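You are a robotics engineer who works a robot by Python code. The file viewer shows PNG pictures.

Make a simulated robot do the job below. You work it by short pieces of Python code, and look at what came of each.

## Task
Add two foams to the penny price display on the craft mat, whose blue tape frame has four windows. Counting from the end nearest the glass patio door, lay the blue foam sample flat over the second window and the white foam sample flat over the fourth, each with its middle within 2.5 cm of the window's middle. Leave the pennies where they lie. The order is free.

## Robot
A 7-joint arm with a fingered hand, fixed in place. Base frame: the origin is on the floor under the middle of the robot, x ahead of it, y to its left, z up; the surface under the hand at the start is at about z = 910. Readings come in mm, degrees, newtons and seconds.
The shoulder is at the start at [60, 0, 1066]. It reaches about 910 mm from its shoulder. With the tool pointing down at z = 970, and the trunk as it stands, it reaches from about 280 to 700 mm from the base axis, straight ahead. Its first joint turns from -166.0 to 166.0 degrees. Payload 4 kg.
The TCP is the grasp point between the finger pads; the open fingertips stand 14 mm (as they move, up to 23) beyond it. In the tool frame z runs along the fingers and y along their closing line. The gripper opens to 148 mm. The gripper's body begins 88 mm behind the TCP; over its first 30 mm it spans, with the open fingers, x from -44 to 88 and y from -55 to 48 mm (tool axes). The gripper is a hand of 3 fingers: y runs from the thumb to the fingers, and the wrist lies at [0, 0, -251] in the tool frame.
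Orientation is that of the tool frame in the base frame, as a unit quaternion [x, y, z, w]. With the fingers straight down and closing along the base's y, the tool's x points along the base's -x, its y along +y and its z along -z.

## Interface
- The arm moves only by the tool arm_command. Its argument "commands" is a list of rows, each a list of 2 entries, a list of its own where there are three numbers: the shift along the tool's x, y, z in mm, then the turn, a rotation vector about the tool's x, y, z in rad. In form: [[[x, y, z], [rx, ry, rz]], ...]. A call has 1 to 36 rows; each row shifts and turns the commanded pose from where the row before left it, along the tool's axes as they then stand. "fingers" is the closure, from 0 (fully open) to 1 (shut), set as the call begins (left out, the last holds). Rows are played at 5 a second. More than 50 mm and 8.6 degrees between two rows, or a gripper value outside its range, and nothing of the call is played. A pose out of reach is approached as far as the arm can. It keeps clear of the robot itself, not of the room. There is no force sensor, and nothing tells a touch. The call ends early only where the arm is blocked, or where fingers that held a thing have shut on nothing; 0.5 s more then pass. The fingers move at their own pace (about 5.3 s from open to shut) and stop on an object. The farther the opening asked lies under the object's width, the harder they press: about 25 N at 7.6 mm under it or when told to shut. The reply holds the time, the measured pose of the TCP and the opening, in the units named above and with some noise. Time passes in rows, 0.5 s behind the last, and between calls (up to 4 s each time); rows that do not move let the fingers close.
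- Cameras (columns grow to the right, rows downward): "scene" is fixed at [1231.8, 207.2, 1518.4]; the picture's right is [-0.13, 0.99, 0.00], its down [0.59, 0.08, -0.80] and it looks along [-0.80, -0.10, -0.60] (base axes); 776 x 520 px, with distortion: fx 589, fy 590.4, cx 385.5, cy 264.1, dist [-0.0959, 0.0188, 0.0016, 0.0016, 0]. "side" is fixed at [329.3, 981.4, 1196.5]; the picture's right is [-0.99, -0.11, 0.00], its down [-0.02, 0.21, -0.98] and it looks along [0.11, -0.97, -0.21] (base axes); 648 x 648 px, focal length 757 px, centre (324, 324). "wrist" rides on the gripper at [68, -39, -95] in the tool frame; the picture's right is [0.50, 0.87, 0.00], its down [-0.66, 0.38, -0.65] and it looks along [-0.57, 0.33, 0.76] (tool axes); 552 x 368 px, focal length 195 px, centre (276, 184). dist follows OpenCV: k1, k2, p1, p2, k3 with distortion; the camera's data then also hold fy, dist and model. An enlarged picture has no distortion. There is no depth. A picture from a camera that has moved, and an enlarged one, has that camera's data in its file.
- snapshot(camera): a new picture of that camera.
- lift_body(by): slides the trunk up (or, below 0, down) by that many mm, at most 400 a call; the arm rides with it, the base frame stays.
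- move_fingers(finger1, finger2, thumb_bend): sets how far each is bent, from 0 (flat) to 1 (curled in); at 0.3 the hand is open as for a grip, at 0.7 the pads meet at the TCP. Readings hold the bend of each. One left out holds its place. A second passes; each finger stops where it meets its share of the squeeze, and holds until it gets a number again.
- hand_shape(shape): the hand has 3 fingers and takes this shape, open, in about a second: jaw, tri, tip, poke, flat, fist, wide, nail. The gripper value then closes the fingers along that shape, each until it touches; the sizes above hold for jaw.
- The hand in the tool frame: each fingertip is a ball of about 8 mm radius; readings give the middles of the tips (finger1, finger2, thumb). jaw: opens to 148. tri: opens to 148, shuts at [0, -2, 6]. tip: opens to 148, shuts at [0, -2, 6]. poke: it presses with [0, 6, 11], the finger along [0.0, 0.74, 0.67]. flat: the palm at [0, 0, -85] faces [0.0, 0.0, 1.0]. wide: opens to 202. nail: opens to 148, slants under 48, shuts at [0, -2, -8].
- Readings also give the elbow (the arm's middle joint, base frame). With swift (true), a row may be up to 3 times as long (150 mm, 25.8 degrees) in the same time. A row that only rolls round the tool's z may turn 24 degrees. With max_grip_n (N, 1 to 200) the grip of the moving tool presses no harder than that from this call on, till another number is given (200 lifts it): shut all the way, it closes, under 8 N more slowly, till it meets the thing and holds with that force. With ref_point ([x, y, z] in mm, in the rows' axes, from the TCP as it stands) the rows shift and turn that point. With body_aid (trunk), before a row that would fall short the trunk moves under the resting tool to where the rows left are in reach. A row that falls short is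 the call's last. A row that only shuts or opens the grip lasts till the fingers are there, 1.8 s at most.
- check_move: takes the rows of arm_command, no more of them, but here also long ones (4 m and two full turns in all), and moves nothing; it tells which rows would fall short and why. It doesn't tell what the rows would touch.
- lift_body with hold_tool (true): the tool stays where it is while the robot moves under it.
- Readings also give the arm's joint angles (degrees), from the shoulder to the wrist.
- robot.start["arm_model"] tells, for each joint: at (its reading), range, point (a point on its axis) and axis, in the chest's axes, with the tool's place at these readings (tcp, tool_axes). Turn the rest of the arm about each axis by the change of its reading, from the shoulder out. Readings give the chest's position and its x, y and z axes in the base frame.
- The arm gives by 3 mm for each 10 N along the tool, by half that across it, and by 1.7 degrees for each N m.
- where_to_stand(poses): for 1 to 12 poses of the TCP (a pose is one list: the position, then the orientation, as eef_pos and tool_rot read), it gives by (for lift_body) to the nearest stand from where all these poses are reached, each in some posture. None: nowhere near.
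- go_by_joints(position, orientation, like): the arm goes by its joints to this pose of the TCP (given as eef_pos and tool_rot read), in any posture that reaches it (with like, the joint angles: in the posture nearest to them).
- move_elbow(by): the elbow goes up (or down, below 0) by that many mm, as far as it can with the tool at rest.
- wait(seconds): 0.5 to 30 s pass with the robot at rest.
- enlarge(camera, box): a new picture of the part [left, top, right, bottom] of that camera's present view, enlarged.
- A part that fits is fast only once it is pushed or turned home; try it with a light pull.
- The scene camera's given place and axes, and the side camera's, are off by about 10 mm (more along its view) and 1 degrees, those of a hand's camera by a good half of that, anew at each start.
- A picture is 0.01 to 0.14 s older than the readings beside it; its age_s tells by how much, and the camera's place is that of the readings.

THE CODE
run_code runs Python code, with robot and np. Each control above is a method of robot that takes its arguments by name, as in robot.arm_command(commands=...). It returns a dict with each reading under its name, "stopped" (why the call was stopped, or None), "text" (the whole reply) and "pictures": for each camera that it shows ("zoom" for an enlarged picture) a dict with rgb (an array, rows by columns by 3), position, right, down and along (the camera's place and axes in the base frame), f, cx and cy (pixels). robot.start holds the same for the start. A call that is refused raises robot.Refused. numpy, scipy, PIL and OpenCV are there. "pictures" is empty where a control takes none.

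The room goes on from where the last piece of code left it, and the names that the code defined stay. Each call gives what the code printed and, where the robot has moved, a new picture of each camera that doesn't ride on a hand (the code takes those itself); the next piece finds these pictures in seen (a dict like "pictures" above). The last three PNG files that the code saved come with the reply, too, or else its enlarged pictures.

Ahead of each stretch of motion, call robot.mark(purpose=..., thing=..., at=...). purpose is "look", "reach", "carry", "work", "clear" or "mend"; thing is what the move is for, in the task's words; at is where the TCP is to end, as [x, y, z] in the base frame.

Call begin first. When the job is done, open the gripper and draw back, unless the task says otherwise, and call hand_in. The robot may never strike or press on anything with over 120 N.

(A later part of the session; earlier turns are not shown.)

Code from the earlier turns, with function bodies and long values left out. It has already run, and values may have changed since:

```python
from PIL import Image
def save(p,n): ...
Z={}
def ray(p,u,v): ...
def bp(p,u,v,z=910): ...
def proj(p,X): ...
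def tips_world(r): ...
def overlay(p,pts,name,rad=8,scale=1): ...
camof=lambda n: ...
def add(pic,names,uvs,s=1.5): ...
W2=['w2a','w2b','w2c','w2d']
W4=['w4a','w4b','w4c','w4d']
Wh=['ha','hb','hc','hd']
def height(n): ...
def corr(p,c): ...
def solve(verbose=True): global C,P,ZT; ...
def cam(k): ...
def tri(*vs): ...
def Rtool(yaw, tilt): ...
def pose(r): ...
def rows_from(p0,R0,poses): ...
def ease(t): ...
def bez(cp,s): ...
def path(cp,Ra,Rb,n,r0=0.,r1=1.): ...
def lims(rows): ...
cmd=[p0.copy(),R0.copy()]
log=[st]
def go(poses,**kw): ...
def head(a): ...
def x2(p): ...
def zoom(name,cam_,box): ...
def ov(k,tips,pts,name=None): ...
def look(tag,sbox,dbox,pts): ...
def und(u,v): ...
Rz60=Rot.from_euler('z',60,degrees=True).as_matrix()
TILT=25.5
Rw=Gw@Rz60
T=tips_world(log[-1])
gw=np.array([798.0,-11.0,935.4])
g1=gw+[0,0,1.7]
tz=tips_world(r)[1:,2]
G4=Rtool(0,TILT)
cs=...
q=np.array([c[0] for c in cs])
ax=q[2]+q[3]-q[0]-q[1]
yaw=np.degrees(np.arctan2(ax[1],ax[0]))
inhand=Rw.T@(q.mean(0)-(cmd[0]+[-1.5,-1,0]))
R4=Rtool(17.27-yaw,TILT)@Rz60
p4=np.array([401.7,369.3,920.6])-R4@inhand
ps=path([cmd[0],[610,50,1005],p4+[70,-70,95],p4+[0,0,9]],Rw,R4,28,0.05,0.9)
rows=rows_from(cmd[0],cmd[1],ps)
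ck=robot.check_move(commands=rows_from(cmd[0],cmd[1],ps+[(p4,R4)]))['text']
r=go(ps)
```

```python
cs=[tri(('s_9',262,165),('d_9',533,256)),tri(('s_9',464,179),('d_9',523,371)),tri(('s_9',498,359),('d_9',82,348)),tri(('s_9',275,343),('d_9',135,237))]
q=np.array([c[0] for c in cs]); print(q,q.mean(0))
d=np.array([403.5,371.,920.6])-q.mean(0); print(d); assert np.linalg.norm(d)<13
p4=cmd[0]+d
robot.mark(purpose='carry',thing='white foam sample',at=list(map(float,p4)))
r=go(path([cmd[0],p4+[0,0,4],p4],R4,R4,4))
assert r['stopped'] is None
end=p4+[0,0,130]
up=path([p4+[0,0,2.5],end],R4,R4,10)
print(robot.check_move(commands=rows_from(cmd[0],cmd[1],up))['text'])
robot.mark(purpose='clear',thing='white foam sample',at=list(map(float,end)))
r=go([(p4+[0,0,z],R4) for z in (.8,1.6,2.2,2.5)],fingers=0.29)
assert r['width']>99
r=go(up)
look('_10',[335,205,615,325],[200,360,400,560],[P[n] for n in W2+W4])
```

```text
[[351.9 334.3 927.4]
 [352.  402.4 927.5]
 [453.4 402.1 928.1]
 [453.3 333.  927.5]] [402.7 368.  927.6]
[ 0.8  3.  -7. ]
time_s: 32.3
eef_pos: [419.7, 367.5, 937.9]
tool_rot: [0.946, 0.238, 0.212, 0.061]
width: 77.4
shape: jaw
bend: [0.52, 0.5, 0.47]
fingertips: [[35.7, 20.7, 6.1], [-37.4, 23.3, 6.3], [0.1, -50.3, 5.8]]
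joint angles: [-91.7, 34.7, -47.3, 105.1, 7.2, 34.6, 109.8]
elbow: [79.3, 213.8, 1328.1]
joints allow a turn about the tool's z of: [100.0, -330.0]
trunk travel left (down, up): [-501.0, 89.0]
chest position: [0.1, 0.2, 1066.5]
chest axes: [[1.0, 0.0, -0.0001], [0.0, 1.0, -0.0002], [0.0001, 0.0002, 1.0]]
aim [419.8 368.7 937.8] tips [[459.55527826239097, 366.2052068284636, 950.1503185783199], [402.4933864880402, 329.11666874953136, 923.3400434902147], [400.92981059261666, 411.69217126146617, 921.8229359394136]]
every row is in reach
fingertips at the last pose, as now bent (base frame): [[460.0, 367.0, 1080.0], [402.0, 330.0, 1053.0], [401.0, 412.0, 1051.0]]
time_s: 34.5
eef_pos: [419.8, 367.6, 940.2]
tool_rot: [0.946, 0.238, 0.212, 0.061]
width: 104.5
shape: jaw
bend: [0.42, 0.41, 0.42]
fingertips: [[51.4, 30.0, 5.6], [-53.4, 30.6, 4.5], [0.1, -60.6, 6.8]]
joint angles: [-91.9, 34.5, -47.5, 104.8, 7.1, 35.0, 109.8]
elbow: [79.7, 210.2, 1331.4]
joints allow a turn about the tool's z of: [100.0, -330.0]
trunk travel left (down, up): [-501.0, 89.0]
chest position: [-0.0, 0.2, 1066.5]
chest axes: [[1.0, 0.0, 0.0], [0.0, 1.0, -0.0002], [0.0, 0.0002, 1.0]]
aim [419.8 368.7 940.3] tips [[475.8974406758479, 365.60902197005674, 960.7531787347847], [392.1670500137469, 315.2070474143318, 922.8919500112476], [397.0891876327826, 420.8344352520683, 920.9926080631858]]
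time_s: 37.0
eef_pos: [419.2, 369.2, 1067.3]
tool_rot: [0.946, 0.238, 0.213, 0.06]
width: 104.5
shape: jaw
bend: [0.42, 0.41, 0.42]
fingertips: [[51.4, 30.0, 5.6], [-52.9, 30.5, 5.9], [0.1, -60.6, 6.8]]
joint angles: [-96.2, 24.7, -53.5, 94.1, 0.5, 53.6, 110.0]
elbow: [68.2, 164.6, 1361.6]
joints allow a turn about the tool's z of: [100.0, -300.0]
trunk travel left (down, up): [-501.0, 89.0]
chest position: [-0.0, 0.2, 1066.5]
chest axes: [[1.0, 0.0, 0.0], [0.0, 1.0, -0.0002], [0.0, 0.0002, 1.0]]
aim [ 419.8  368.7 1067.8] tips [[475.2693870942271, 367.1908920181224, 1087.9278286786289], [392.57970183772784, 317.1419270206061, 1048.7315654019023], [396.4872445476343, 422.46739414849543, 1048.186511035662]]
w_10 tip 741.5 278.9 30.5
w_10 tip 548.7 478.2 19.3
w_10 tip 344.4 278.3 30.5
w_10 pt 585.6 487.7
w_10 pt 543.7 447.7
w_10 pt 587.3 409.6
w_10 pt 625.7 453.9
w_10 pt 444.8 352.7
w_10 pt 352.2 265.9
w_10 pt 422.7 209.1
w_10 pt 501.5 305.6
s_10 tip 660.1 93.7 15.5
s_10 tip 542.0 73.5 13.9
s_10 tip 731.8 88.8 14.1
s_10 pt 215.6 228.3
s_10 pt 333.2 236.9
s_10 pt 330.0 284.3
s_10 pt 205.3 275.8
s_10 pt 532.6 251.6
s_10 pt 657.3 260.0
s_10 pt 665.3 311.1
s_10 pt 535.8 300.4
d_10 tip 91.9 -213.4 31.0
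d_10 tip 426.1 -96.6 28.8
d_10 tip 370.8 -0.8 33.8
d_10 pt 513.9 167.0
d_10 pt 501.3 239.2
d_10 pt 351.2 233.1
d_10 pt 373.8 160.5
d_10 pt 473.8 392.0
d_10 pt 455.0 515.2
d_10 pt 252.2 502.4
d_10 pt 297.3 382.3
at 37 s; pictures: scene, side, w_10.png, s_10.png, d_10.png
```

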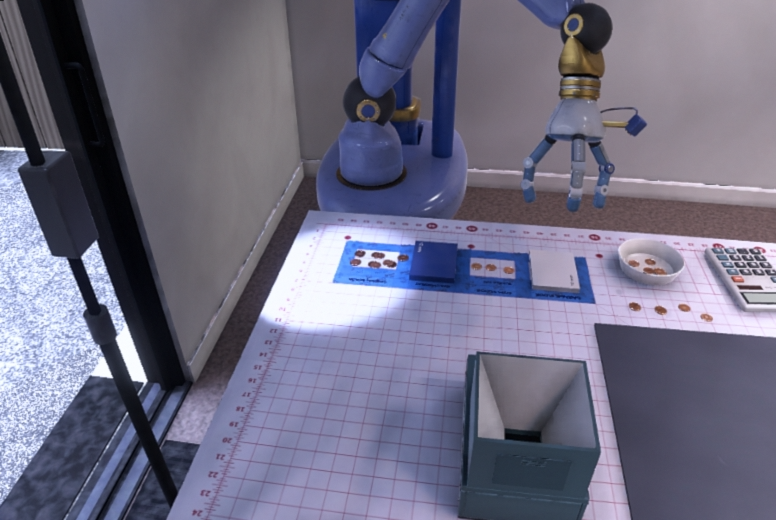

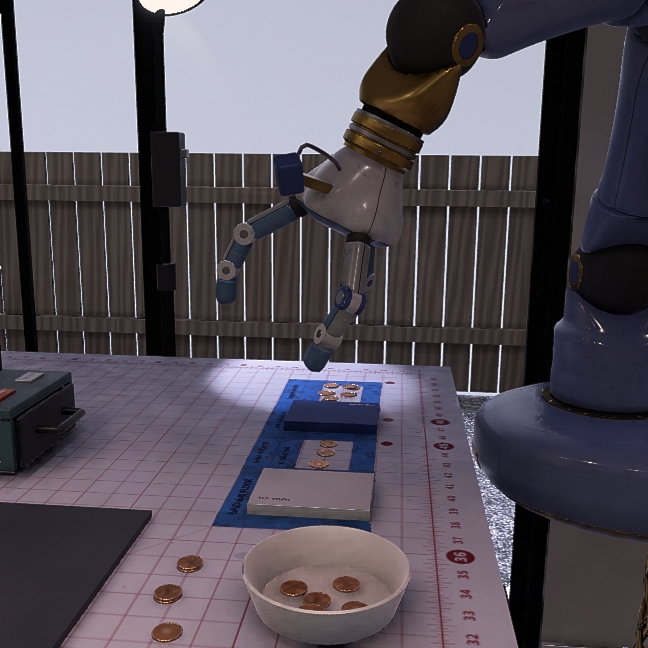

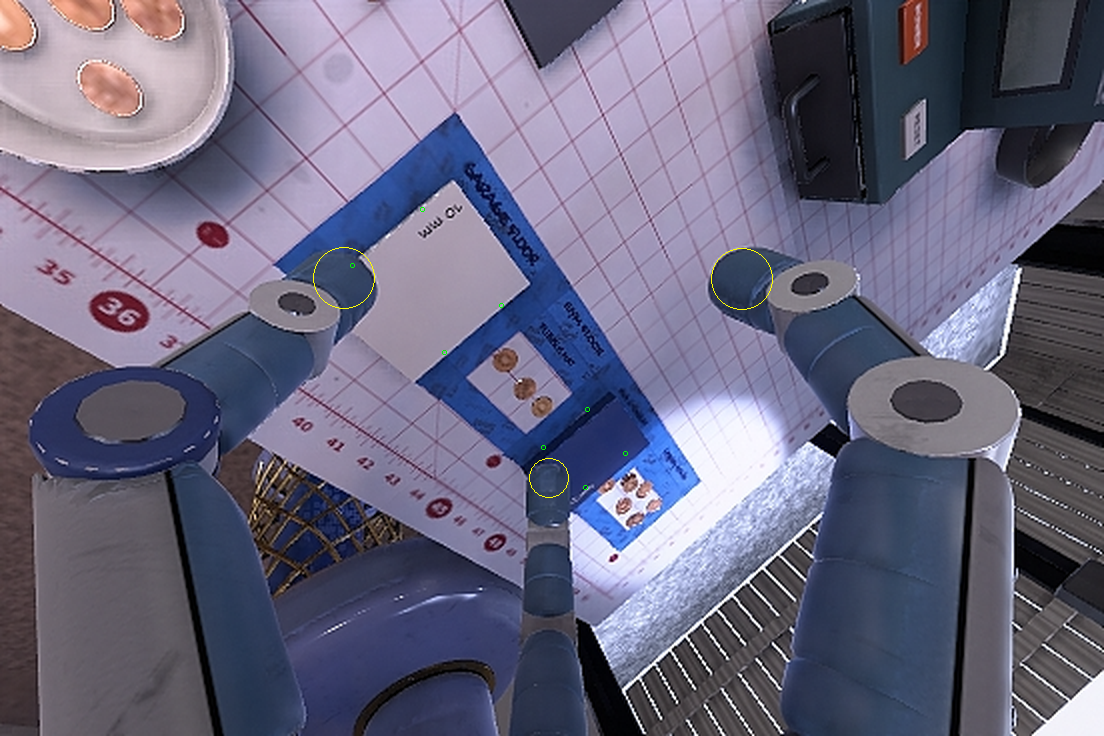

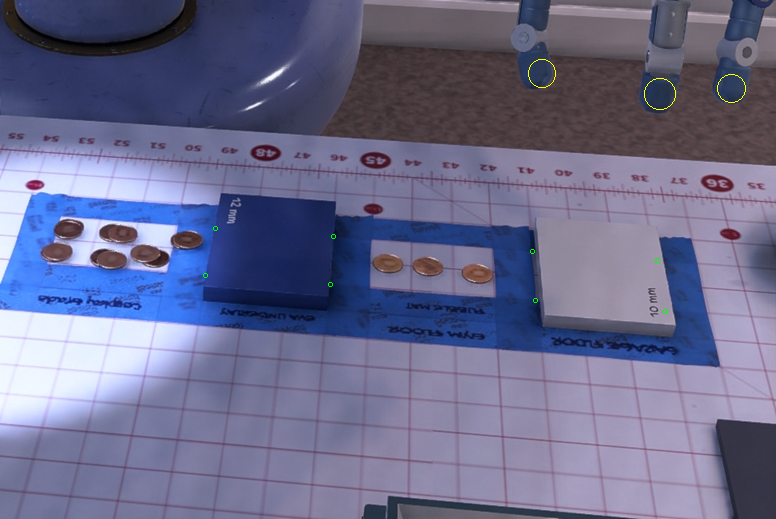

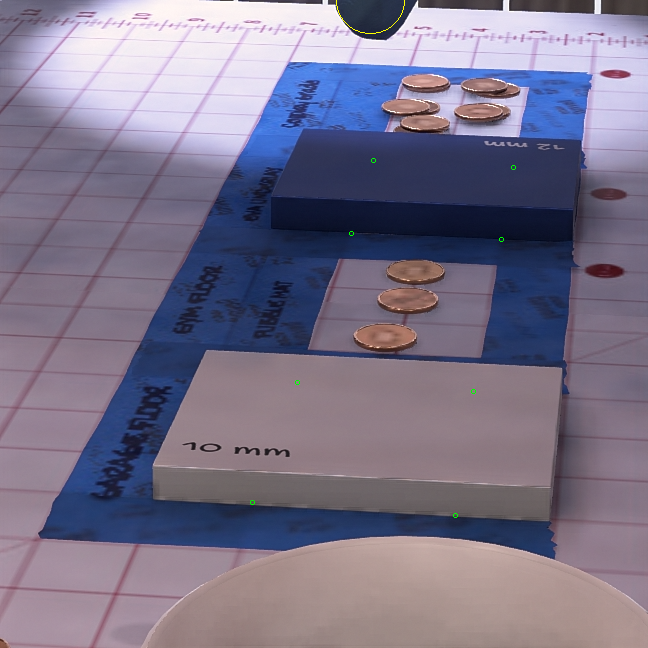

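```python
for nm,W,ss,dd in [('white',W4,[(536,217),(655,224),(675,324),(542,314)],[(563,368),(551,487),(153,465),(205,350)]),('blue',W2,[(222,194),(336,201),(328,296),(204,286)],[(580,140),(573,208),(271,197),(303,129)])]:
    q=np.array([tri(('s_10',*a),('d_10',*b))[0] for a,b in zip(ss,dd)])
    print(nm,'offset',q.mean(0)-np.mean([P[n] for n in W],0),'z',q[:,2],'sides',np.linalg.norm(q-np.roll(q,-1,0),axis=1))
a=Z['s_pen']['rgb']; b=zoom('s_pen2','scene',[335,230,465,300])['rgb']
Image.fromarray(np.vstack([a[80:420],b[80:420]])).save('cmp.png')
a=Z['d_blue']['rgb']; b=zoom('d_blue2','side',[0,340,190,530])['rgb']
Image.fromarray(np.hstack([a,b])).save('cmp2.png')
```

```text
white offset [0.4 1.1 9.6] z [919.8 919.9 920.1 919.9] sides [ 74.6 101.6  76.5 101.8]
blue offset [ 1.4  0.8 11.7] z [921.7 922.2 921.8 922. ] sides [ 74.6 101.1  75.1 100.9]
at 37 s; pictures: cmp.png, cmp2.png
```

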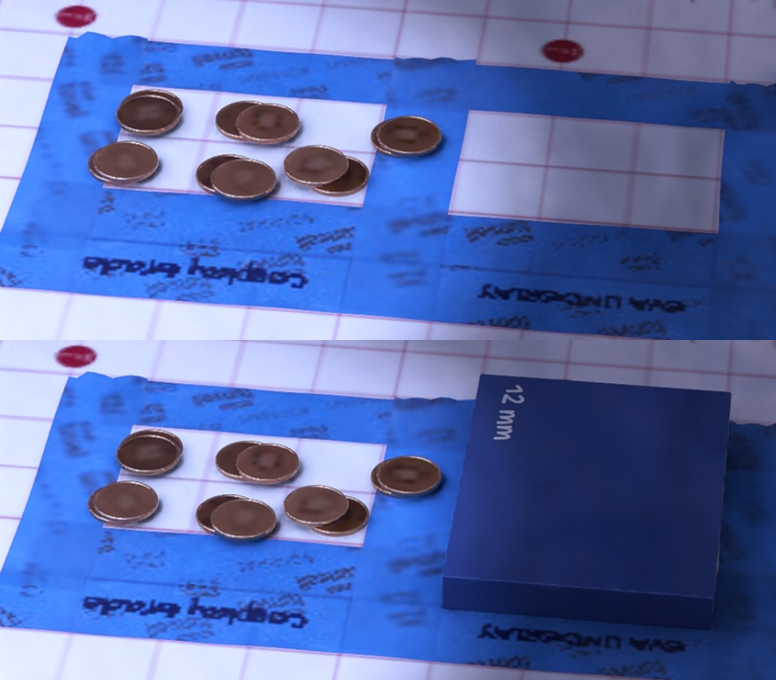

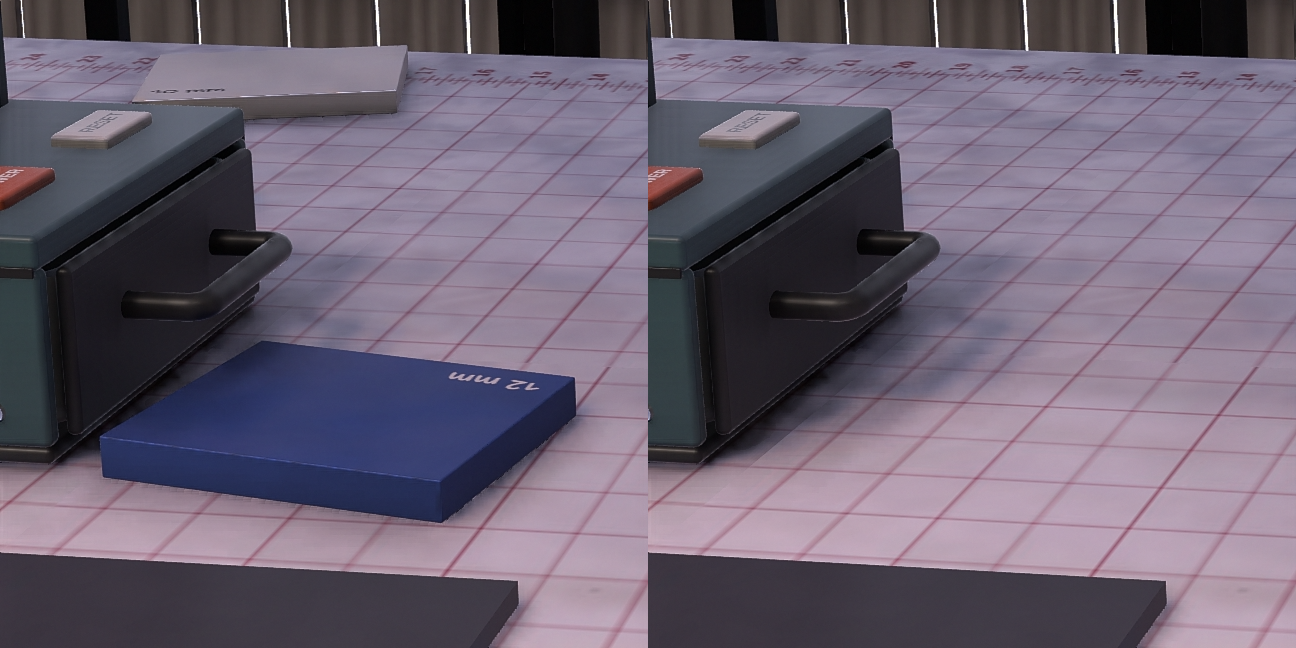

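Request:
hand_in()

```text
Handed in.
```

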